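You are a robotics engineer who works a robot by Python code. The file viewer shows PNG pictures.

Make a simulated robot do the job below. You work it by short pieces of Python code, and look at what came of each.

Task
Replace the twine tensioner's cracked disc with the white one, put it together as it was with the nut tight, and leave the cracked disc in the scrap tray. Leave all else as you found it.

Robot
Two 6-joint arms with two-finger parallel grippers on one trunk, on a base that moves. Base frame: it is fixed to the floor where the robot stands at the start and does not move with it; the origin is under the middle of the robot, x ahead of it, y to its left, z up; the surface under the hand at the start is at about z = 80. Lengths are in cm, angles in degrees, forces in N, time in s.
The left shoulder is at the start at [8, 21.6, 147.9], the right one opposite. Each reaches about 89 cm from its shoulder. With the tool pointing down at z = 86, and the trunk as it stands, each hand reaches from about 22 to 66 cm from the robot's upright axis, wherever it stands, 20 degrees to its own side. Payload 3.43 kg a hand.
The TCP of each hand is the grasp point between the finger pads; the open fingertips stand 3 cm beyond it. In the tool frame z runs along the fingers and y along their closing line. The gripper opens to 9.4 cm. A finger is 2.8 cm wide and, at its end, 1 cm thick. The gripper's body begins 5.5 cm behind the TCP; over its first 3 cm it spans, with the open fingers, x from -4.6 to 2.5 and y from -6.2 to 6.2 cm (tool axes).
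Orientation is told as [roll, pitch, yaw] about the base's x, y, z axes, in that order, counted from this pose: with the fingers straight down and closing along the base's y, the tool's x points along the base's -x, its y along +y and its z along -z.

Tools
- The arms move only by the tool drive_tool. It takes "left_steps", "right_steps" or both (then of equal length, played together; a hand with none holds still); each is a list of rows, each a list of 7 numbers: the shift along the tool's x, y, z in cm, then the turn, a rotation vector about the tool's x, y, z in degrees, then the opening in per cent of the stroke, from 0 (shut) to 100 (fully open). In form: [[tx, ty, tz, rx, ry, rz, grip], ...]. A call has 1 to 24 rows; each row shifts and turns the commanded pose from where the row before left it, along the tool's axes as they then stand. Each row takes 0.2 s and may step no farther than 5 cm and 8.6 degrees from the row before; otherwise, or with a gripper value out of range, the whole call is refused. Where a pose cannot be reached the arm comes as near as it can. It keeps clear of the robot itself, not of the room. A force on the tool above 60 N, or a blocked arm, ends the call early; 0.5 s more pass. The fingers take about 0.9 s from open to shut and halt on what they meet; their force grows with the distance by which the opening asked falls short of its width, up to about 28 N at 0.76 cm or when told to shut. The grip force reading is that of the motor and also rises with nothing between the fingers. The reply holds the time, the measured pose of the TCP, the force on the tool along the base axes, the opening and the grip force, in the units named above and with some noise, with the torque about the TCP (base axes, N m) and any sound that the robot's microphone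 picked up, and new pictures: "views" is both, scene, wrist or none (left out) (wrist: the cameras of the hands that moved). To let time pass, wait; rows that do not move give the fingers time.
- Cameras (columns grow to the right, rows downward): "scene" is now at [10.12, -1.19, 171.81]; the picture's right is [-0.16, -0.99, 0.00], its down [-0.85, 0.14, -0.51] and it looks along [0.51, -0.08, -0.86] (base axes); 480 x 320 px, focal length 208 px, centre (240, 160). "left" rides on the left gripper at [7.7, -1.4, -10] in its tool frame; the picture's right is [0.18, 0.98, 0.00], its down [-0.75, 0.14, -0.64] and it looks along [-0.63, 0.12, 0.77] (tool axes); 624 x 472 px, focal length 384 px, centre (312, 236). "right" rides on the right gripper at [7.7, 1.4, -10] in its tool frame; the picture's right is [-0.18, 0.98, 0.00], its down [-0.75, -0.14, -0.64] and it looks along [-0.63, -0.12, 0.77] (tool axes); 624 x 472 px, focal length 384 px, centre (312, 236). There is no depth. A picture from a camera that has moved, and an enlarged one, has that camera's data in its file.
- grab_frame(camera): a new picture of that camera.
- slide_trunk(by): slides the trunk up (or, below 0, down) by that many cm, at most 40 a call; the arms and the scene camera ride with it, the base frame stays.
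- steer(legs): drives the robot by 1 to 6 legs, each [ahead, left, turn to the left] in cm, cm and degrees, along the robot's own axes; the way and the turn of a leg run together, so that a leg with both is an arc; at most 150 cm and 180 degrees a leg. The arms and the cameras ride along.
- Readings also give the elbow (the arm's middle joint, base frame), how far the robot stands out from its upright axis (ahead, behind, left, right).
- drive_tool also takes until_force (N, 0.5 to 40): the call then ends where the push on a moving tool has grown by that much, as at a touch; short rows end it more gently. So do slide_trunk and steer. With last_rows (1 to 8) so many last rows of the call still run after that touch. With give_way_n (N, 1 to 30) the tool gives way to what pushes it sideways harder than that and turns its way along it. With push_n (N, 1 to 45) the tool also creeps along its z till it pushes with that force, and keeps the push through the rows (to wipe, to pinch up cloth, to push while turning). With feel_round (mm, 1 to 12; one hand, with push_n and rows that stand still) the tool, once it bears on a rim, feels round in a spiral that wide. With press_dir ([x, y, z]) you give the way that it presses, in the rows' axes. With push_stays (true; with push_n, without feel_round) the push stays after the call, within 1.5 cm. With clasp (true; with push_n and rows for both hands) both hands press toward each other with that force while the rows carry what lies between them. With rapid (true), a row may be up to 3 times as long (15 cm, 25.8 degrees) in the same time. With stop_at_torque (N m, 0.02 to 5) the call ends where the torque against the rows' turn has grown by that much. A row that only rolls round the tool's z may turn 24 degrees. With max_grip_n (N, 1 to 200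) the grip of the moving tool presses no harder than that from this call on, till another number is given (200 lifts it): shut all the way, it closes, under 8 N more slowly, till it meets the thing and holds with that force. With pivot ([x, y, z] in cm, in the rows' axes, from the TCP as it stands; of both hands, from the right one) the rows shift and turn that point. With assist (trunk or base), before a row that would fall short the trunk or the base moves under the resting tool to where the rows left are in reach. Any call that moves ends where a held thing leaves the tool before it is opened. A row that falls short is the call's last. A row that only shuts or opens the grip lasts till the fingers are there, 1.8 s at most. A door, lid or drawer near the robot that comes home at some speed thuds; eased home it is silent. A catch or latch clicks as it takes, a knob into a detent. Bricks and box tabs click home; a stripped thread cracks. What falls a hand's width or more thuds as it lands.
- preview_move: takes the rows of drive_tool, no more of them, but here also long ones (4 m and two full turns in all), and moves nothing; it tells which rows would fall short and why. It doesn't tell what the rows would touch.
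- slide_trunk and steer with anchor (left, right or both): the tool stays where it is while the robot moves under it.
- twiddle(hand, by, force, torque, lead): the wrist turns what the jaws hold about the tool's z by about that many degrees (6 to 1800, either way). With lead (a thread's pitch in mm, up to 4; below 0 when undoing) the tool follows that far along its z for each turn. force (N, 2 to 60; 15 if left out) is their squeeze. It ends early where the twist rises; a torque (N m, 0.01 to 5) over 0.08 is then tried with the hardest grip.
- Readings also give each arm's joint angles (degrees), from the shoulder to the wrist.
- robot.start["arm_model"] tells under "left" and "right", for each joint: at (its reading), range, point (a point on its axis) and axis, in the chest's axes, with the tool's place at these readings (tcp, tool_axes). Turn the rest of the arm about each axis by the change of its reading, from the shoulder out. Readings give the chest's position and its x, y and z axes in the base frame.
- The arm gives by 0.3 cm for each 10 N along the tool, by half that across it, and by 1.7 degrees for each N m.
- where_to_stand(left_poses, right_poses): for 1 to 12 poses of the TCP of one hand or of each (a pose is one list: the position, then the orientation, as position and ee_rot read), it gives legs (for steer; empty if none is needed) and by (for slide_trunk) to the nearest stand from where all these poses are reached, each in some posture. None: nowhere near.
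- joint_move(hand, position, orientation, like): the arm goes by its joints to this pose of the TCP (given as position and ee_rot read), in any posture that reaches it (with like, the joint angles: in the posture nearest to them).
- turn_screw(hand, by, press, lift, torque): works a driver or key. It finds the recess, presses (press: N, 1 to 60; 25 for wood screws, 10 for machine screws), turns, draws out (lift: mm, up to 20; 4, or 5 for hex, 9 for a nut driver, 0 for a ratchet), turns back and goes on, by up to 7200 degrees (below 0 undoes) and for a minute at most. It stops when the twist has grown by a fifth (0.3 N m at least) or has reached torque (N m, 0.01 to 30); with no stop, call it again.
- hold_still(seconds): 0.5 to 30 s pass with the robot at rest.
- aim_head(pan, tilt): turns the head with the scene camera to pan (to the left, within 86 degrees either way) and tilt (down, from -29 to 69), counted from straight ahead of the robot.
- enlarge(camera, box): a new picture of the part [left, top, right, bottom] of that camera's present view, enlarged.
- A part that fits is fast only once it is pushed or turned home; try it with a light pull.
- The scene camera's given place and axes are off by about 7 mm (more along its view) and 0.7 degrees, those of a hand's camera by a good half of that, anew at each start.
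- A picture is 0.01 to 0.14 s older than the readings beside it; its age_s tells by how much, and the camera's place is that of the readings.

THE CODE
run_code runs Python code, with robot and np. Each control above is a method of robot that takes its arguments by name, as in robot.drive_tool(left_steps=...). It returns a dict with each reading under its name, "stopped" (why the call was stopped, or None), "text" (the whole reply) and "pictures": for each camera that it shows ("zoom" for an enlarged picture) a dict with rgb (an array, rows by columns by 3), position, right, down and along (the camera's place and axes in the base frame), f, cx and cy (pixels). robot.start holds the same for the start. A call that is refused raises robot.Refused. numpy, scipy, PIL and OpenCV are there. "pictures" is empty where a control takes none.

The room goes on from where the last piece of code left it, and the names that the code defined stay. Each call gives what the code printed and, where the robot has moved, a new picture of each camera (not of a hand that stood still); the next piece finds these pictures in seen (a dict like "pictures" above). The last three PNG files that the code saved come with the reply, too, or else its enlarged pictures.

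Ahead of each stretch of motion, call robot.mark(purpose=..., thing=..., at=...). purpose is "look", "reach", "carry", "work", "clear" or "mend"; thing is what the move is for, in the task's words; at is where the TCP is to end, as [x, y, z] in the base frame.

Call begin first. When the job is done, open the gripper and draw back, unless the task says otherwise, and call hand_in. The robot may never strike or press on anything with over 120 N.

Request:
begin()

```text
The code runs in /workdir/runs/start0.
t: 0.0
left_position: [50.68, 2.15, 103.51]
left_ee_rot: [0.0, -0.1, -0.1]
left_ft_force: [-0.9, 0.4, 0.2]
left_wrist_torque: [-0.01, -0.03, -0.01]
left_opening: 9.37
left_grasp_force: 0.1
left_joint angles: [-24.5, 20.4, 0.0, 92.4, 0.0, -112.8, 24.5]
left_elbow: [22.62, 14.9, 115.39]
right_position: [35.37, -33.75, 100.64]
right_ee_rot: [0.0, 0.0, 0.0]
right_ft_force: [-0.2, -0.1, 0.4]
right_wrist_torque: [0.03, 0.03, 0.01]
right_opening: 9.4
right_grasp_force: 0.1
right_joint angles: [24.0, -6.6, 0.0, 121.0, 0.0, -114.5, -23.9]
right_elbow: [7.71, -21.24, 111.28]
trunk travel left (down, up): [-81.0, 3.0]
robot x, y, heading: [0.15, 0.07, -0.0]
stands out: [55.7, 33.2, 30.8, 39.9]
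chest position: [0.02, 0.08, 147.82]
chest axes: [[1.0, 0.0, -0.0002], [0.0, 1.0, 0.0001], [0.0002, -0.0001, 1.0]]
head pan, tilt: [-9.5, 59.2]
at 0 s; pictures: scene, right, left
```

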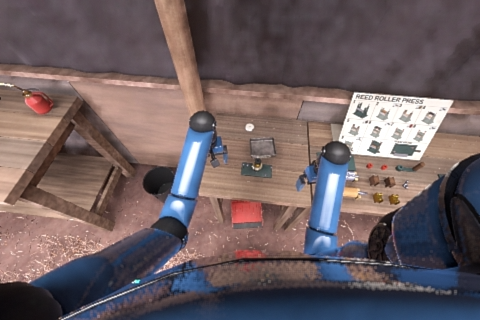

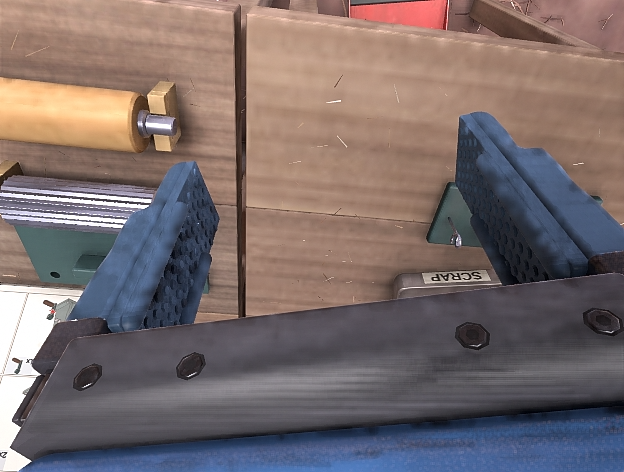

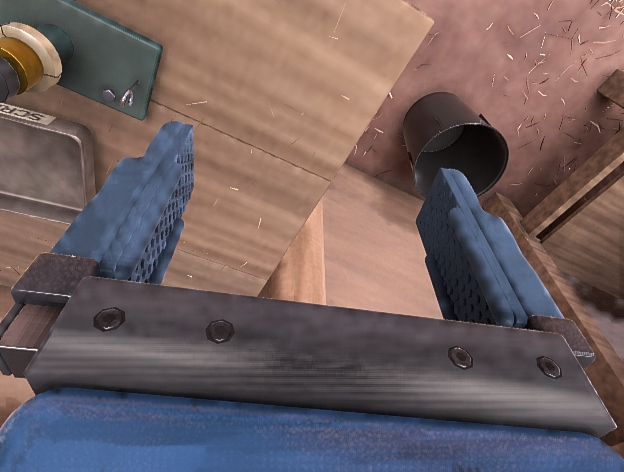

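```python
from PIL import Image
import pprint
print(robot.start.keys())
for k,v in robot.start['pictures'].items():
    print(k,{a:b for a,b in v.items() if a!='rgb'})
r=robot.enlarge(camera='scene',box=[220,110,300,190])
print({a:b for a,b in r['pictures']['zoom'].items() if a!='rgb'}, r['pictures']['zoom']['rgb'].shape)
r2=robot.enlarge(camera='scene',box=[180,90,360,230])
r3=robot.enlarge(camera='left',box=[0,0,200,200])
```

```text
dict_keys(['stopped', 'text', 't', 'left_position', 'left_ee_rot', 'left_ft_force', 'left_wrist_torque', 'left_opening', 'left_grasp_force', 'left_joint angles', 'left_elbow', 'right_position', 'right_ee_rot', 'right_ft_force', 'right_wrist_torque', 'right_opening', 'right_grasp_force', 'right_joint angles', 'right_elbow', 'trunk travel left (down, up)', 'robot x, y, heading', 'stands out', 'chest position', 'chest axes', 'head pan, tilt', 'pictures', 'arm_model'])
scene {'position': array([ 10.12,  -1.19, 171.81]), 'right': array([-0.1644, -0.9864,  0.    ]), 'down': array([-0.8469,  0.1412, -0.5126]), 'along': array([ 0.5056, -0.0842, -0.8586]), 'f': 207.5, 'cx': 240.0, 'cy': 160.0, 'age_s': 0.034}
right {'position': array([ 27.65, -32.19, 110.65]), 'right': array([0.185 , 0.9828, 0.0014]), 'down': array([ 0.7536, -0.1428,  0.6416]), 'along': array([ 0.6308, -0.1176, -0.767 ]), 'f': 383.5, 'cx': 312.0, 'cy': 236.0, 'age_s': 0.031}
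left {'position': array([ 42.89,   0.64, 113.48]), 'right': array([-0.185 ,  0.9827, -0.0014]), 'down': array([0.7526, 0.1426, 0.6429]), 'along': array([ 0.632 ,  0.1179, -0.7659]), 'f': 383.5, 'cx': 312.0, 'cy': 236.0, 'age_s': 0.051}
{'position': array([ 10.12,  -1.19, 171.81]), 'right': array([-0.1644, -0.9864,  0.    ]), 'down': array([-0.8469,  0.1412, -0.5126]), 'along': array([ 0.5056, -0.0842, -0.8586]), 'f': 830.1, 'cx': 160.0, 'cy': 200.0, 'age_s': 0.034} (320, 480, 3)
at 0 s; pictures: 002_zoom.png, 003_zoom.png, 004_zoom.png
```

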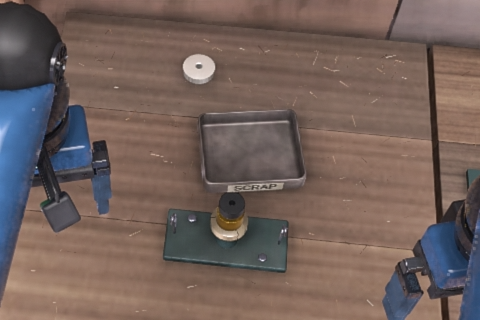

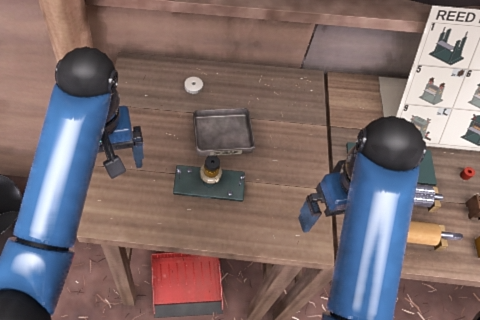

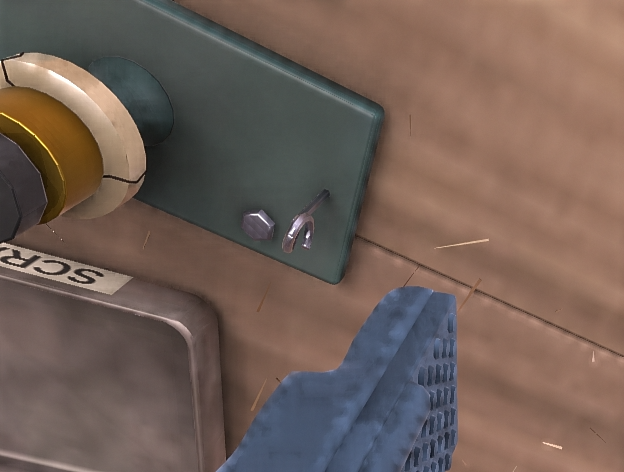

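```python
def sv(p,name,scale=1):
    im=Image.fromarray(p['rgb'])
    if scale!=1: im=im.resize((int(im.width*scale),int(im.height*scale)),Image.LANCZOS)
    im.save(name)
def zoom(cam,box,name=None,scale=1):
    p=robot.enlarge(camera=cam,box=list(box))['pictures']['zoom']
    if name: sv(p,name,scale)
    return p
zs1=zoom('scene',[236,144,281,184],'a.png',2)
zs2=zoom('scene',[228,112,273,142],'b.png',2)
zl=zoom('left',[0,10,104,110],'c.png',1.5)
for z in (zs1,zs2,zl): print({a:b for a,b in z.items() if a!='rgb'},z['rgb'].shape)
```

```text
{'position': array([ 10.12,  -1.19, 171.81]), 'right': array([-0.1644, -0.9864,  0.    ]), 'down': array([-0.8469,  0.1412, -0.5126]), 'along': array([ 0.5056, -0.0842, -0.8586]), 'f': 1660.3, 'cx': 92.0, 'cy': 128.0, 'age_s': 0.034} (320, 480, 3)
{'position': array([ 10.12,  -1.19, 171.81]), 'right': array([-0.1644, -0.9864,  0.    ]), 'down': array([-0.8469,  0.1412, -0.5126]), 'along': array([ 0.5056, -0.0842, -0.8586]), 'f': 2213.7, 'cx': 128.0, 'cy': 512.0, 'age_s': 0.034} (320, 480, 3)
{'position': array([ 42.89,   0.64, 113.48]), 'right': array([-0.185 ,  0.9827, -0.0014]), 'down': array([0.7526, 0.1426, 0.6429]), 'along': array([ 0.632 ,  0.1179, -0.7659]), 'f': 1810.3, 'cx': 1472.6, 'cy': 1066.7, 'age_s': 0.051} (472, 624, 3)
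at 0 s; pictures: a.png, b.png, c.png
```

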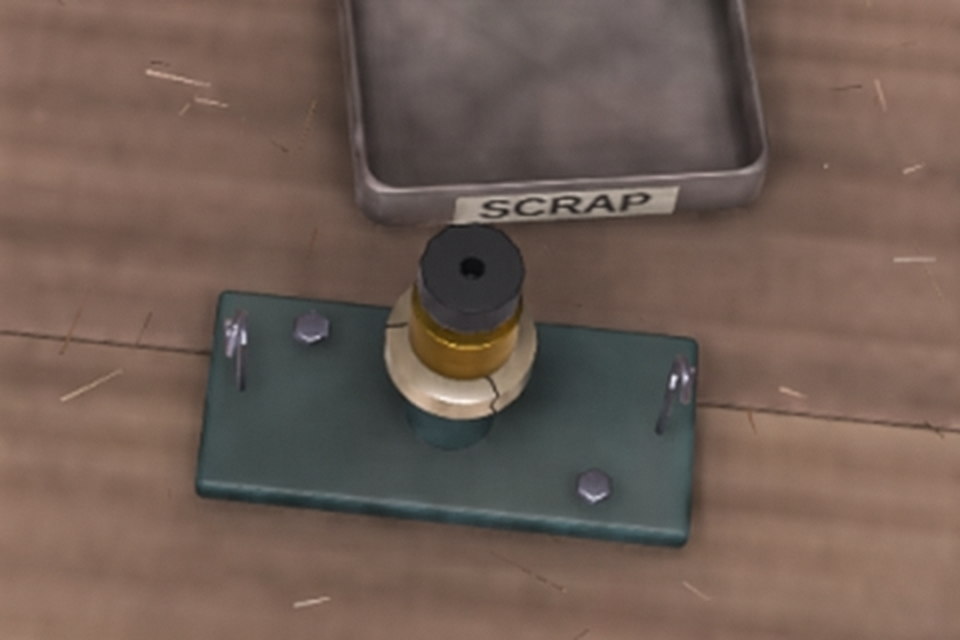

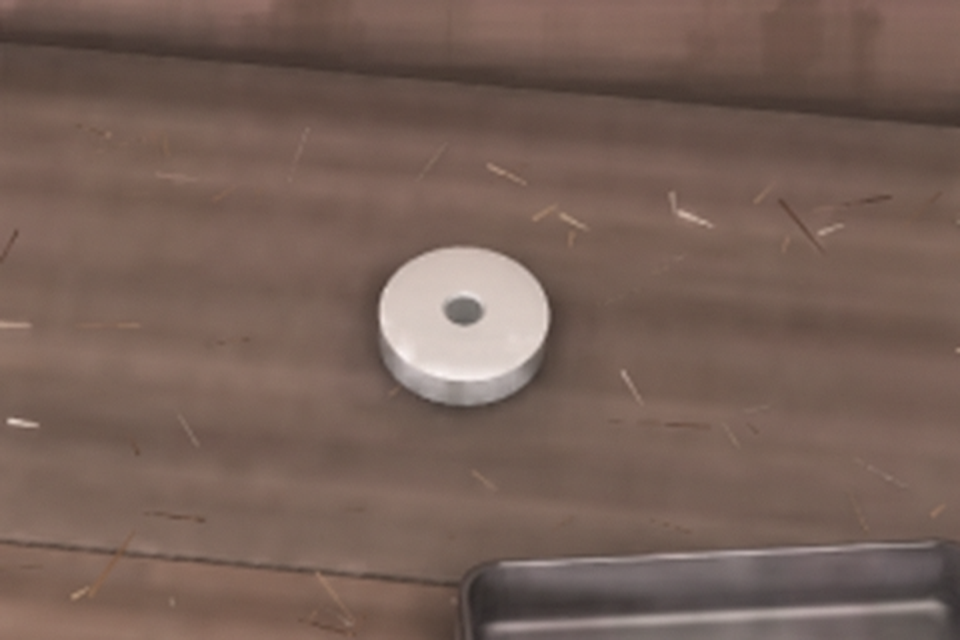

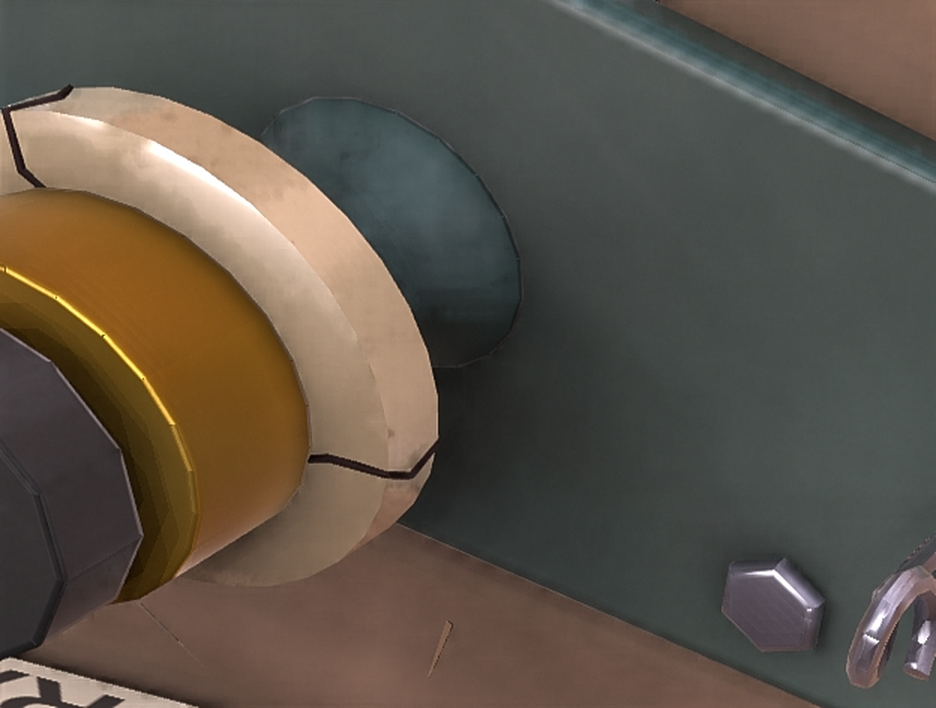

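```python
from scipy.spatial.transform import Rotation as Rot
def ray(p,u,v):
    d=p['along']+p['right']*(u-p['cx'])/p['f']+p['down']*(v-p['cy'])/p['f']
    return np.array(p['position'],float),d/np.linalg.norm(d)
def onz(p,u,v,z):
    o,d=ray(p,u,v); return o+d*(z-o[2])/d[2]
def proj(p,X):
    d=np.asarray(X,float)-p['position']; z=d@p['along']
    return np.stack([p['cx']+p['f']*(d@p['right'])/z,p['cy']+p['f']*(d@p['down'])/z],-1)
def tri(*obs):
    A=np.zeros((3,3));b=np.zeros(3);rs=[]
    for p,u,v in obs:
        o,d=ray(p,u,v);M=np.eye(3)-np.outer(d,d);A+=M;b+=M@o;rs.append((M,o))
    X=np.linalg.solve(A,b)
    return X.round(2),[round(float(np.linalg.norm(M@(X-o))),2) for M,o in rs]
L0=robot.start['pictures']['left'];R0=robot.start['pictures']['right'];S0=robot.start['pictures']['scene']
zl2=zoom('left',[0,0,200,200])
print('bolt',tri((zs1,311/2,327/2),(zl2,258,224)))
print('corner nl',tri((zs1,197/2,485/2),(zl2,380,108)))
print('corner fl',tri((zs1,222/2,292/2),(zl2,342,282)))
print('crack A',tri((zs1,387/2,326/2),(zl,405/1.5,475/1.5)))
print('crack B',tri((zs1,497/2,398/2),(zl,8/1.5,108/1.5)))
print('crack A in',tri((zs1,409/2,324/2),(zl,312/1.5,459/1.5)))
print('crack B in',tri((zs1,489/2,377/2),(zl,40/1.5,186/1.5)))
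zr=zoom('right',[390,170,520,300],'a.png',1.5)
```

```text
bolt (array([ 56.77, -12.65,  85.33]), [1.1, 1.1])
corner nl (array([51.47, -8.06, 87.58]), [0.81, 0.81])
corner fl (array([ 58.5 , -10.31,  85.01]), [1.16, 1.16])
crack A (array([ 54.84, -14.44,  88.27]), [1.07, 1.07])
crack B (array([ 52.13, -17.02,  88.31]), [0.97, 0.97])
crack A in (array([ 54.71, -15.07,  88.51]), [1.03, 1.03])
crack B in (array([ 52.77, -16.94,  88.33]), [1.01, 1.01])
at 0 s; pictures: a.png
```

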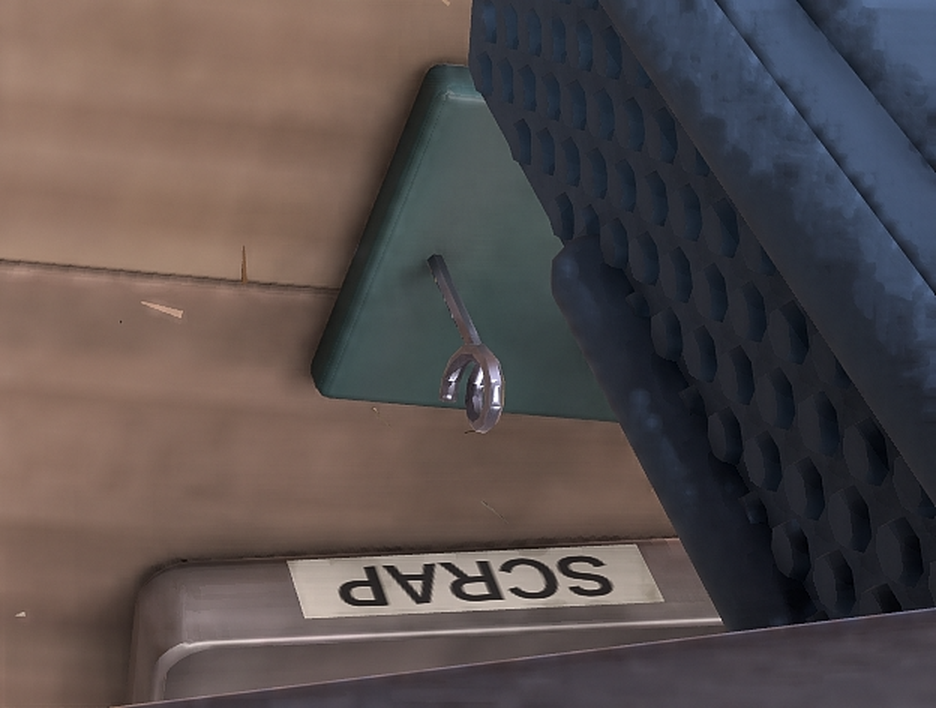

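```python
np.set_printoptions(precision=2,suppress=True)
for z in (80,81,85):
  print('z',z)
  print(' bolt',onz(zs1,311/2,327/2,z),onz(zl2,258,224,z))
  print(' nl',onz(zs1,197/2,485/2,z),onz(zl2,380,108,z))
  print(' fl',onz(zs1,222/2,292/2,z),onz(zl2,342,282,z))
  print(' nr',onz(zs1,686/2,538/2,z),onz(zr,440/1.5,95/1.5,z))
  print(' fr',onz(zs1,697/2,340/2,z),onz(zr,318/1.5,395/1.5,z))
  print(' hookR',onz(zs1,659/2,433/2,z),onz(zr,434/1.5,258/1.5,z))
  print(' hookL',onz(zs1,241/2,389/2,z),onz(zl2,327,192,z))
print(tri((zs1,659/2,433/2),(zr,434/1.5,258/1.5)))
print({a:b for a,b in zl2.items() if a!='rgb'})
sv(zl2,'a.png')
```

```text
z 80
 bolt [ 60.93 -13.74  80.  ] [ 58.03 -14.53  80.  ]
 nl [55.98 -9.23 80.  ] [53.13 -9.85 80.  ]
 fl [ 62.66 -11.17  80.  ] [ 59.76 -11.68  80.  ]
 nr [ 51.73 -23.71  80.  ] [ 49.41 -23.02  80.  ]
 fr [ 58.45 -25.74  80.  ] [ 56.02 -25.06  80.  ]
 hookR [ 55.4  -23.76  80.  ] [ 53.02 -22.98  80.  ]
 hookL [ 59.08 -11.16  80.  ] [ 56.36 -11.91  80.  ]
z 81
 bolt [ 60.37 -13.61  81.  ] [ 57.57 -14.08  81.  ]
 nl [55.48 -9.15 81.  ] [52.82 -9.54 81.  ]
 fl [ 62.09 -11.06  81.  ] [ 59.25 -11.31  81.  ]
 nr [ 51.27 -23.47  81.  ] [ 48.7  -23.31  81.  ]
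 fr [ 57.92 -25.47  81.  ] [ 55.09 -25.29  81.  ]
 hookR [ 54.91 -23.51  81.  ] [ 52.19 -23.28  81.  ]
 hookL [ 58.55 -11.05  81.  ] [ 55.96 -11.53  81.  ]
z 85
 bolt [ 58.16 -13.06  85.  ] [ 55.77 -12.26  85.  ]
 nl [53.48 -8.8  85.  ] [51.6  -8.28 85.  ]
 fl [ 59.8  -10.63  85.  ] [57.24 -9.84 85.  ]
 nr [ 49.46 -22.49  85.  ] [ 45.86 -24.51  85.  ]
 fr [ 55.82 -24.4   85.  ] [ 51.39 -26.22  85.  ]
 hookR [ 52.93 -22.53  85.  ] [ 48.88 -24.48  85.  ]
 hookL [ 56.42 -10.62  85.  ] [ 54.35 -10.03  85.  ]
(array([ 54.5 , -23.22,  79.69]), [1.07, 1.07])
{'position': array([ 42.89,   0.64, 113.48]), 'right': array([-0.18,  0.98, -0.  ]), 'down': array([0.75, 0.14, 0.64]), 'along': array([ 0.63,  0.12, -0.77]), 'f': 905.1, 'cx': 736.3, 'cy': 557.0, 'age_s': 0.051}
at 0 s; pictures: a.png
```

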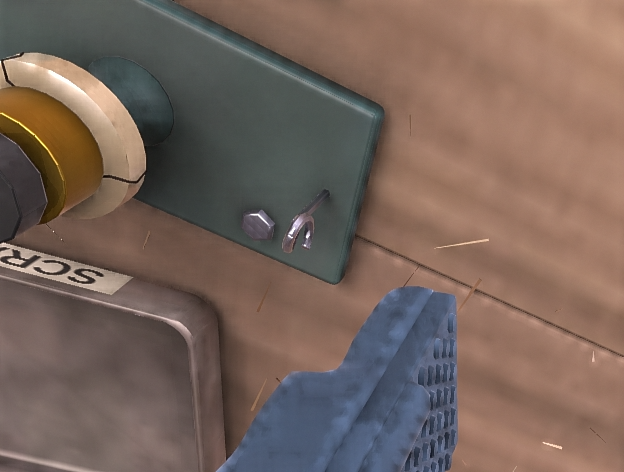

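```python
pprint.pprint(robot.start['arm_model'],width=160,compact=True)
print('white',onz(zs2,463/2,312/2,81.3), 'width',np.linalg.norm(onz(zs2,378/2,314/2,81.3)-onz(zs2,550/2,314/2,81.3)))
print('nut top',[onz(zs1,472/2,268/2,z) for z in (88,89,90)])
print('pedestal',onz(zs1,450/2,415/2,81))
zs3=zoom('scene',[220,110,300,190])
for nm,(u,v) in dict(tray_nl=(206,185),tray_nr=(305,178),tray_fl=(200,114),tray_fr=(295,110)).items(): print(nm,onz(zs3,u,v,82))
zs4=zoom('scene',[180,90,360,230])
for nm,(u,v) in dict(edge_l=(80,238),edge_m=(333,268),back_l=(125,60),back_m=(325,72)).items(): print(nm,onz(zs4,u,v,80))
for nm,(u,v) in dict(red_fl=(152,254),red_fr=(220,258),red_nl=(154,300),red_nr=(222,302)).items(): print(nm,onz(zs4,u,v,15))
print('left cam edges',onz(L0,435,22,80),onz(L0,408,2,80),onz(L0,262,292,80))
print('right cam edges',onz(R0,250,6,80),onz(R0,620,55,80))
sv(S0,'a.png',2.5)
```

```text
{'left': {'at': [-24.53, 20.37, 0.0, 92.42, 0.0, -112.79, 24.52],
          'axis': [[-0.0002, 0.0001, 1.0], [-0.4151, -0.9098, 0.0], [0.0, 0.0, 0.0], [-0.4151, -0.9098, 0.0], [-0.8387, 0.3827, -0.3876],
                   [-0.4151, -0.9098, -0.0001], [-0.0002, 0.0, 1.0]],
          'point': [[7.97, 21.57, 10.21], [7.97, 21.57, 0.02], [11.42, 20.0, -10.17], [22.61, 14.89, -32.66], [32.44, 10.41, -32.14], [50.55, 2.14, -23.77],
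                    [50.55, 2.14, -30.77]],
          'range': [[-107.0, 107.0], [-66.0, 124.0], [0.0, 0.0], [2.0, 147.0], [-164.0, 164.0], [-115.0, 115.0], [-172.0, 172.0]],
          'slides': [False, False, False, False, False, False, False],
          'tcp': [50.56, 2.14, -44.27],
          'tool_axes': [[-1.0, 0.0, -0.0002], [0.0, 1.0, 0.0], [0.0002, 0.0, -1.0]]},
 'right': {'at': [23.95, -6.57, 0.0, 121.03, 0.0, -114.46, -23.95],
           'axis': [[0.0002, -0.0001, -1.0], [-0.406, -0.9139, 0.0], [0.0, 0.0, 0.0], [-0.406, -0.9139, 0.0], [0.8318, -0.3695, 0.4142], [-0.406, -0.9139, 0.0],
                    [0.0002, -0.0001, -1.0]],
           'point': [[7.97, -21.55, 10.21], [7.97, -21.55, 0.02], [6.84, -21.05, -10.78], [7.55, -21.37, -36.41], [17.4, -25.74, -35.57],
                     [35.37, -33.72, -26.62], [35.37, -33.72, -33.62]],
           'range': [[-107.0, 107.0], [-66.0, 124.0], [0.0, 0.0], [2.0, 147.0], [-164.0, 164.0], [-115.0, 115.0], [-172.0, 172.0]],
           'slides': [False, False, False, False, False, False, False],
           'tcp': [35.37, -33.73, -47.12],
           'tool_axes': [[-1.0, 0.0002, -0.0002], [0.0002, 1.0, -0.0001], [0.0002, -0.0001, -1.0]]}}
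white [ 84.06 -19.03  81.3 ] width 4.5289250447349625
nut top [array([ 57.68, -17.67,  88.  ]), array([ 57.11, -17.48,  89.  ]), array([ 56.54, -17.28,  90.  ])]
pedestal [ 56.58 -17.28  81.  ]
tray_nl [ 64.24 -16.14  82.  ]
tray_nr [ 63.19 -28.85  82.  ]
tray_fl [ 75.39 -17.51  82.  ]
tray_fr [ 73.95 -30.26  82.  ]
edge_l [48.88 11.38 80.  ]
edge_m [ 34.29 -37.72  80.  ]
back_l [95.77 -3.33 80.  ]
back_m [ 83.41 -52.87  80.  ]
red_fl [66.38 -3.78 15.  ]
red_fr [ 61.14 -26.57  15.  ]
red_nl [50.76 -2.18 15.  ]
red_nr [ 46.46 -23.99  15.  ]
left cam edges [47.43 11.16 80.  ] [46.54  8.64 80.  ] [81.06  1.17 80.  ]
right cam edges [ 31.61 -37.27  80.  ] [ 39.8  -10.99  80.  ]
at 0 s; pictures: a.png
```

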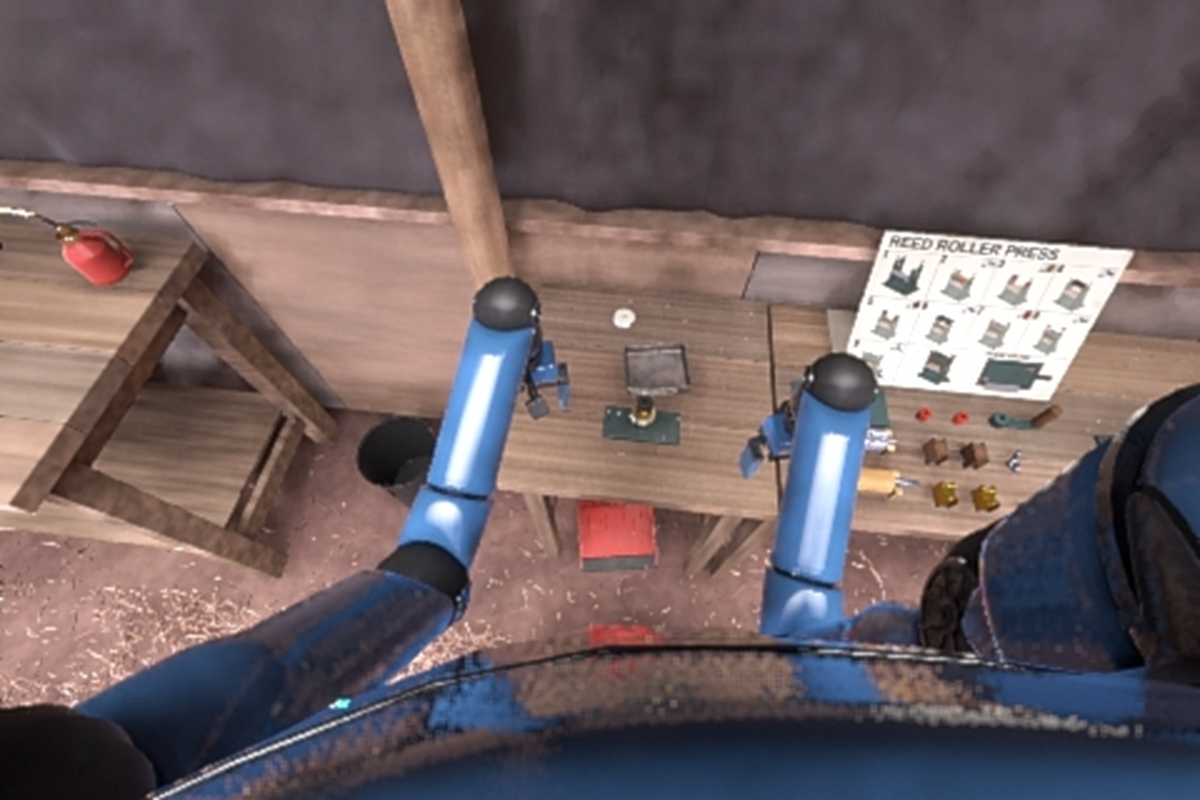

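```python
zf=zoom('scene',[200,180,320,260],'a.png',2)
for nm,(u,v) in dict(legL=(552,556),legM1=(695,575),legM2=(716,575),redl=(585,570),redr=(657,568)).items(): 
    X=onz(S0,u/2.5,v/2.5,0);print(nm,X, X[0]*.959-X[1]*.284, X[0]*.284+X[1]*.959)
P=lambda x,y,z,yaw=0:[x,y,z,0,0,yaw]
for L,R in [([P(54,-17.4,91),P(54,-17.4,96)],[P(54,-17.4,88),P(54,-17.4,94),P(81,-19,83.3),P(66,-23,85)]),
            ([P(54,-17.4,88),P(54,-17.4,94),P(81,-19,83.3),P(66,-23,85)],[P(54,-17.4,91),P(54,-17.4,96)])]:
    print(robot.where_to_stand(left_poses=L,right_poses=R))
print(robot.where_to_stand(right_poses=[P(81,-19,83.3)]))
print(robot.where_to_stand(left_poses=[P(81,-19,83.3)]))
```

```text
legL [55.27  7.21  0.  ] 50.95353118838383 22.613646370161955
legM1 [ 41.73 -37.37   0.  ] 50.6330887860999 -23.9841632243093
legM2 [ 40.62 -44.02   0.  ] 51.458913401943086 -30.677222325599452
redl [49.08 -2.76  0.  ] 47.856695909561864 11.289230700955752
redr [ 45.88 -25.82  -0.  ] 51.33113488880995 -11.726932879314646
{'stopped': None, 'text': 'legs: None\nby: None', 'legs': None, 'by': None, 'pictures': {}}
{'stopped': None, 'text': 'legs: None\nby: None', 'legs': None, 'by': None, 'pictures': {}}
{'stopped': None, 'text': 'legs: [[15.0, 0.0, 0.0], [0.0, 0.0, 30.0]]\nby: -20.0', 'legs': [[15.0, 0.0, 0.0], [0.0, 0.0, 30.0]], 'by': -20.0, 'pictures': {}}
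{'stopped': None, 'text': 'legs: [[15.0, 0.0, 0.0], [0.0, 0.0, -60.0]]\nby: -20.0', 'legs': [[15.0, 0.0, 0.0], [0.0, 0.0, -60.0]], 'by': -20.0, 'pictures': {}}
at 0 s; pictures: scene, a.png
```

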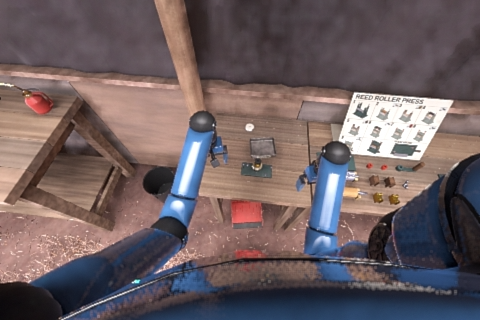

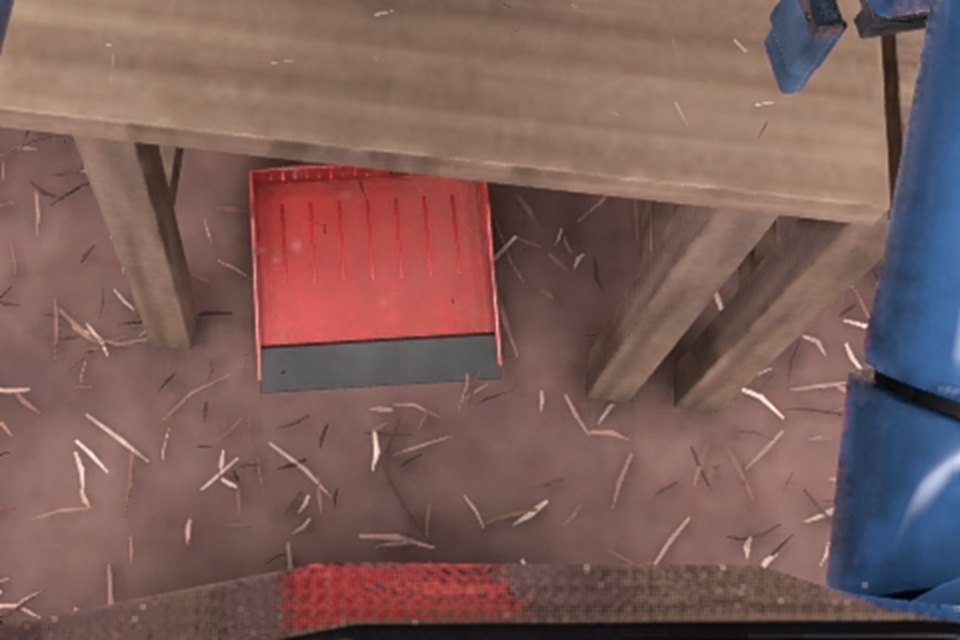

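```python
robot.mark(purpose='look',thing='floor between the base and the bench',at=[35.4,-33.8,100.6])
r=robot.aim_head(pan=-9.5,tilt=69)
S1=r['pictures']['scene'];print({a:b for a,b in S1.items() if a!='rgb'})
zf=zoom('scene',[150,140,330,260],'a.png',2)
```

```text
{'position': array([  8.83,  -0.97, 170.71]), 'right': array([-0.16, -0.99,  0.  ]), 'down': array([-0.92,  0.15, -0.36]), 'along': array([ 0.36, -0.06, -0.93]), 'f': 207.5, 'cx': 240.0, 'cy': 160.0, 'age_s': 0.043}
at 1 s; pictures: scene, a.png
```

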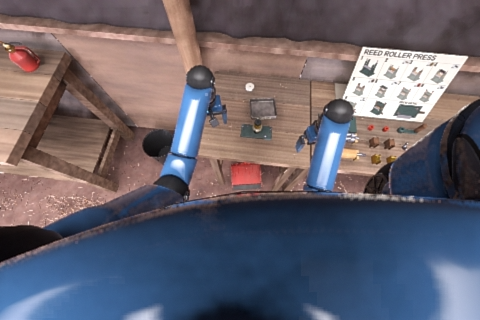

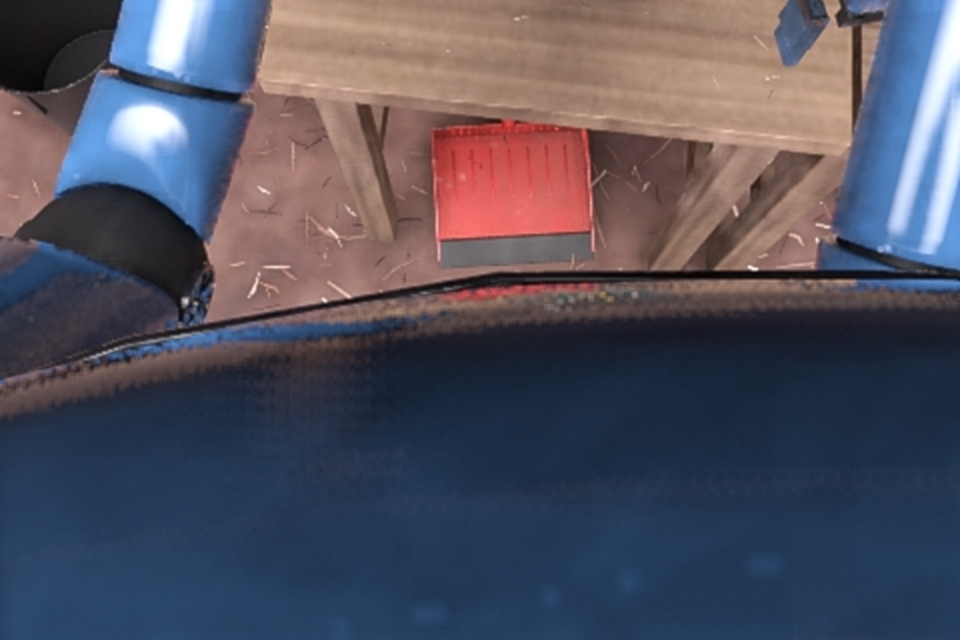

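```python
r=robot.aim_head(pan=-9.5,tilt=49)
S2=r['pictures']['scene'];print({a:b for a,b in S2.items() if a!='rgb'})
zf=zoom('scene',[130,200,310,320],'a.png',2)
```

```text
{'position': array([ 11.26,  -1.38, 173.17]), 'right': array([-0.16, -0.99,  0.  ]), 'down': array([-0.75,  0.12, -0.65]), 'along': array([ 0.65, -0.11, -0.76]), 'f': 207.5, 'cx': 240.0, 'cy': 160.0, 'age_s': 0.038}
at 2 s; pictures: scene, a.png
```

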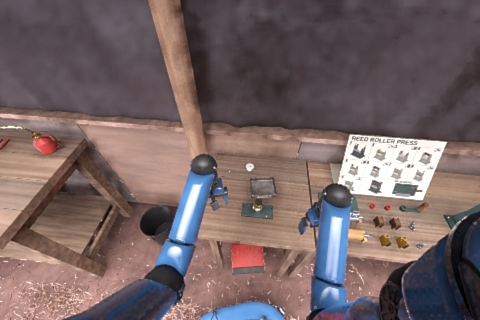

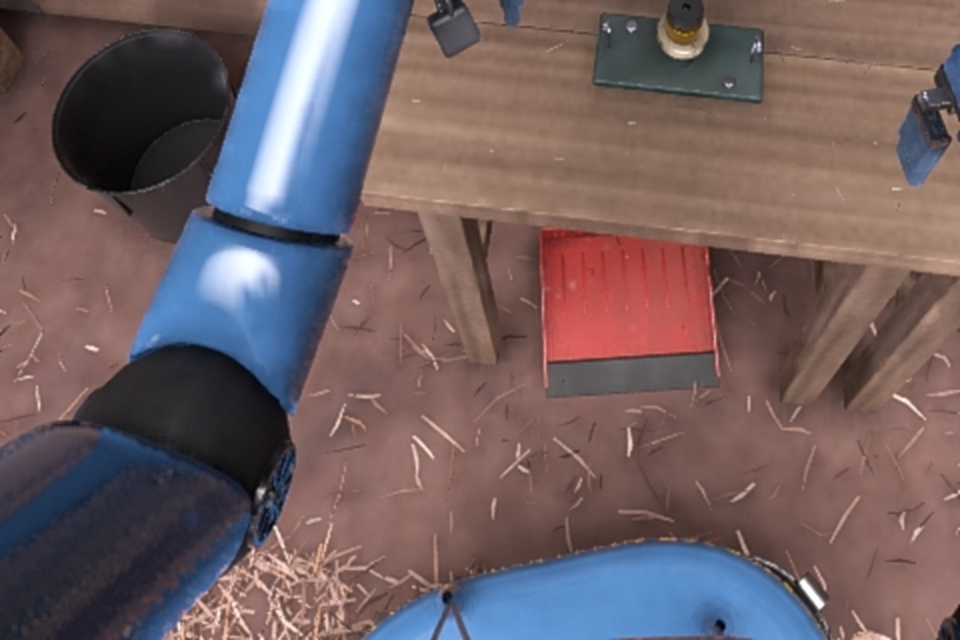

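```python
for z in (15,25,35):
    print(z,[onz(zf,u/2,v/2,z)[:2] for u,v in [(380,625),(450,585),(560,556),(680,540),(750,555),(810,585),(828,605)]])
for nm,(u,v) in dict(legL=(482,364),legM1=(790,404),legM2=(860,412),redl=(548,397),redr=(718,387)).items(): print(nm,onz(zf,u/2,v/2,0))
AM=robot.start['arm_model']
def fk(hand,q):
    m=AM[hand];R=np.eye(3);t=np.zeros(3);pts=[]
    for i in range(7):
        a=np.array(m['axis'][i]);p=np.array(m['point'][i]);pts.append(R@p+t)
        if np.linalg.norm(a)<.5: continue
        Ri=Rot.from_rotvec(a/np.linalg.norm(a)*np.radians(q[i]-m['at'][i])).as_matrix()
        t=R@(p-Ri@p)+t;R=R@Ri
    return R@np.array(m['tcp'])+t,R@np.array(m['tool_axes']).T,pts
from scipy.optimize import least_squares
RD=np.diag([-1.,1,-1])
def Rof(e): return Rot.from_euler('xyz',e,degrees=True).as_matrix()@RD
def ik(hand,X,e,base=(0,0,0),cz=147.82,q0=None):
    Rb=Rot.from_euler('z',base[2],degrees=True).as_matrix()
    Xc=Rb.T@(np.array(X,float)-[base[0],base[1],cz]);Rc=Rb.T@Rof(e)
    rg=np.array(AM[hand]['range'],float);rg[2]=[-1e-3,1e-3]
    q0=np.clip(np.array(AM[hand]['at'] if q0 is None else q0),rg[:,0]+1e-4,rg[:,1]-1e-4)
    def f(q):
        p,R,_=fk(hand,q);return np.r_[p-Xc,20*Rot.from_matrix(R@Rc.T).as_rotvec()]
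    s=least_squares(f,q0,bounds=(rg[:,0],rg[:,1]))
    return s.x.round(0),round(float(np.linalg.norm(s.fun)),2),(Rb@fk(hand,s.x)[2][3]+[base[0],base[1],cz]).round(0)
for base,cz in [((14,0,0),147.8),((14,0,0),135),((14,0,0),130),((15,3,10),140),((15,3,10),135)]:
    print(base,cz)
    for h,X in [('right',(81,-19,83.3)),('right',(81,-19,90)),('right',(54,-17.4,88)),('right',(54,-17.4,96)),('left',(54,-17.4,91))]:
        print('  ',h,X,ik(h,X,(0,0,0),base,cz))
```

```text
15 [array([25.31, 20.2 ]), array([27.71, 12.  ]), array([28.36, -1.04]), array([ 27.57, -15.35]), array([ 24.77, -23.18]), array([ 20.82, -29.32]), array([ 18.67, -30.81])]
25 [array([24.42, 18.83]), array([26.67, 11.15]), array([27.28, -1.06]), array([ 26.54, -14.47]), array([ 23.91, -21.8 ]), array([ 20.22, -27.55]), array([ 18.2 , -28.95])]
35 [array([23.53, 17.47]), array([25.63, 10.31]), array([26.2 , -1.08]), array([ 25.51, -13.58]), array([ 23.06, -20.42]), array([ 19.61, -25.78]), array([ 17.73, -27.09])]
legL [54.16  6.6   0.  ]
legM1 [ 42.03 -35.27   0.  ]
legM2 [ 39.47 -44.58   0.  ]
redl [48.44 -2.08  0.  ]
redr [ 45.76 -25.87   0.  ]
(14, 0, 0) 147.8
   right (81, -19, 83.3) (array([ -2.,  45.,   0.,  14.,   0., -53.,   2.]), 4.18, array([ 50., -20., 125.]))
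   right (81, -19, 90) (array([ -2.,  50.,   0.,  16.,   0., -64.,   2.]), 1.16, array([ 52., -20., 127.]))
   right (54, -17.4, 88) (array([ -7.,  -5.,   0.,  97.,   0., -91.,   7.]), 0.0, array([ 22., -22., 111.]))
   right (54, -17.4, 96) (array([  -7.,   -5.,    0.,  111.,    0., -106.,    7.]), 0.0, array([ 23., -21., 111.]))
   left (54, -17.4, 91) (array([-51.,  25.,   0.,  62.,   0., -87.,  51.]), 0.0, array([ 34.,   7., 117.]))
(14, 0, 0) 135
   right (81, -19, 83.3) (array([ -2.,  45.,   0.,  37.,   0., -82.,   2.]), 0.0, array([ 50., -20., 112.]))
   right (81, -19, 90) (array([ -2.,  42.,   0.,  54.,   0., -96.,   2.]), 0.0, array([ 49., -20., 111.]))
   right (54, -17.4, 88) (array([  -7.,   -3.,    0.,  117.,    0., -115.,    7.]), 0.03, array([ 24., -21.,  99.]))
   right (54, -17.4, 96) (array([  -7.,   -5.,    0.,  130.,    0., -115.,    7.]), 4.24, array([ 23., -21.,  99.]))
   left (54, -17.4, 91) (array([ -51.,   26.,    0.,   84.,    0., -110.,   51.]), 0.0, array([ 34.,   7., 104.]))
(14, 0, 0) 130
   right (81, -19, 83.3) (array([ -2.,  42.,   0.,  51.,   0., -93.,   2.]), 0.0, array([ 49., -20., 106.]))
   right (81, -19, 90) (array([  -2.,   43.,    0.,   62.,    0., -105.,    2.]), 0.0, array([ 49., -20., 106.]))
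   right (54, -17.4, 88) (array([  -7.,   -4.,    0.,  126.,    0., -115.,    7.]), 2.63, array([ 23., -21.,  94.]))
   right (54, -17.4, 96) (array([  -7.,   -5.,    0.,  137.,    0., -115.,    7.]), 6.9, array([ 22., -22.,  94.]))
   left (54, -17.4, 91) (array([ -51.,   28.,    0.,   89.,    0., -115.,   51.]), 1.06, array([ 35.,   6., 100.]))
(15, 3, 10) 140
   right (81, -19, 83.3) (array([ 12.,  35.,   0.,  47.,   0., -81.,  -2.]), 0.0, array([ 50., -18., 112.]))
   right (81, -19, 90) (array([ 12.,  32.,   0.,  63.,   0., -95.,  -2.]), 0.0, array([ 49., -18., 111.]))
   right (54, -17.4, 88) (array([  11.,  -12.,    0.,  118.,    0., -105.,   -1.]), 0.0, array([ 22., -17., 104.]))
   right (54, -17.4, 96) (array([  11.,  -12.,    0.,  130.,    0., -115.,   -1.]), 1.46, array([ 23., -17., 104.]))
   left (54, -17.4, 91) (array([-61.,  34.,   0.,  61.,   0., -96.,  51.]), 0.0, array([ 34.,   7., 112.]))
(15, 3, 10) 135
   right (81, -19, 83.3) (array([ 12.,  32.,   0.,  59.,   0., -92.,  -2.]), 0.0, array([ 49., -18., 106.]))
   right (81, -19, 90) (array([  12.,   33.,    0.,   71.,    0., -104.,   -2.]), 0.0, array([ 49., -18., 107.]))
   right (54, -17.4, 88) (array([  11.,  -11.,    0.,  125.,    0., -114.,   -1.]), 0.02, array([ 24., -17.,  99.]))
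   right (54, -17.4, 96) (array([  11.,  -13.,    0.,  138.,    0., -115.,   -1.]), 4.1, array([ 22., -17.,  99.]))
   left (54, -17.4, 91) (array([ -61.,   35.,    0.,   69.,    0., -104.,   51.]), 0.0, array([ 34.,   7., 107.]))
at 2 s; pictures: none, as the robot has not moved
```

```python
robot.mark(purpose='reach',thing="twine tensioner's nut",at=[66,2.2,103.5])
r=robot.steer(legs=[[15.3,0,0]])
print(r['text'])
last=r
L1=robot.grab_frame(camera='left')['pictures']['left'];R1=robot.grab_frame(camera='right')['pictures']['right']
```

```text
t: 4.5
left_position: [66.01, 2.18, 103.63]
left_ee_rot: [0.0, -0.2, -0.1]
left_ft_force: [-0.7, 0.4, -0.1]
left_wrist_torque: [0.04, -0.05, -0.02]
left_opening: 9.37
left_grasp_force: 0.0
left_joint angles: [-24.5, 20.4, 0.0, 92.4, 0.0, -112.8, 24.5]
left_elbow: [38.23, 15.07, 115.13]
right_position: [50.67, -33.71, 100.71]
right_ee_rot: [0.0, -0.1, 0.0]
right_ft_force: [0.7, -0.1, 0.3]
right_wrist_torque: [0.02, -0.01, 0.0]
right_opening: 9.4
right_grasp_force: 0.0
right_joint angles: [24.0, -6.6, 0.0, 121.0, 0.0, -114.5, -23.9]
right_elbow: [23.01, -21.45, 111.38]
trunk travel left (down, up): [-81.0, 3.0]
robot x, y, heading: [15.31, -0.09, 0.1]
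stands out: [55.5, 34.8, 30.8, 39.9]
chest position: [15.28, 0.03, 147.82]
chest axes: [[1.0, 0.0, 0.0017], [0.0, 1.0, 0.0001], [-0.0017, -0.0001, 1.0]]
head pan, tilt: [-9.5, 49.1]
at 4 s; pictures: scene, right, left
```

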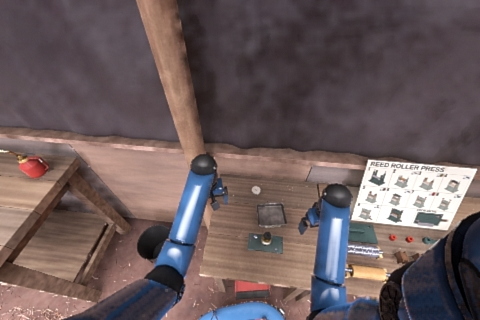

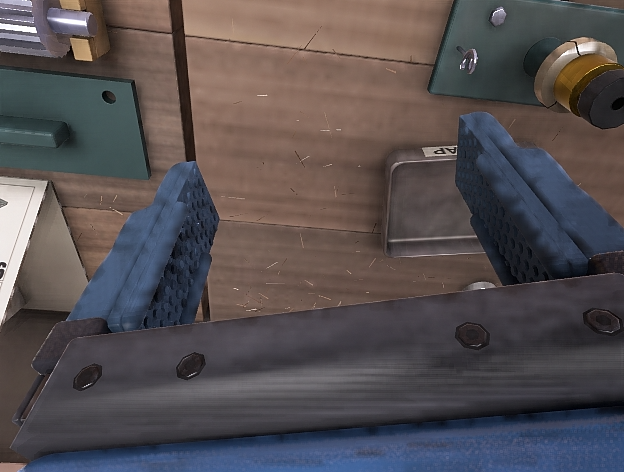

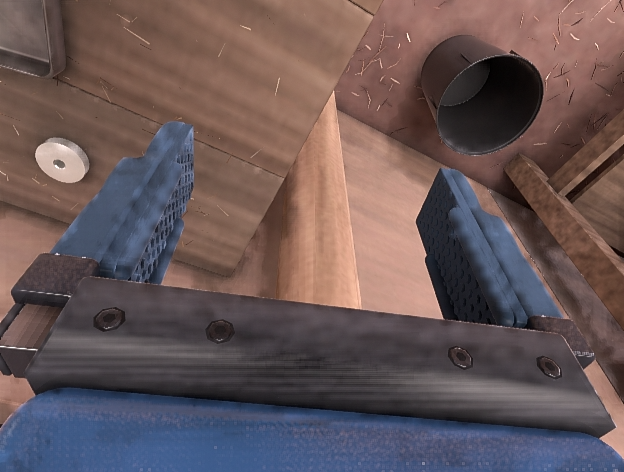

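```python
zr1=zoom('right',[500,20,624,140],'a.png',1.5)
zr1b=zoom('right',[420,0,624,154],'b.png',1.5)
zl1=zoom('left',[10,120,114,200],'c.png',1.5)
```

```text
at 4 s; pictures: a.png, b.png, c.png
```

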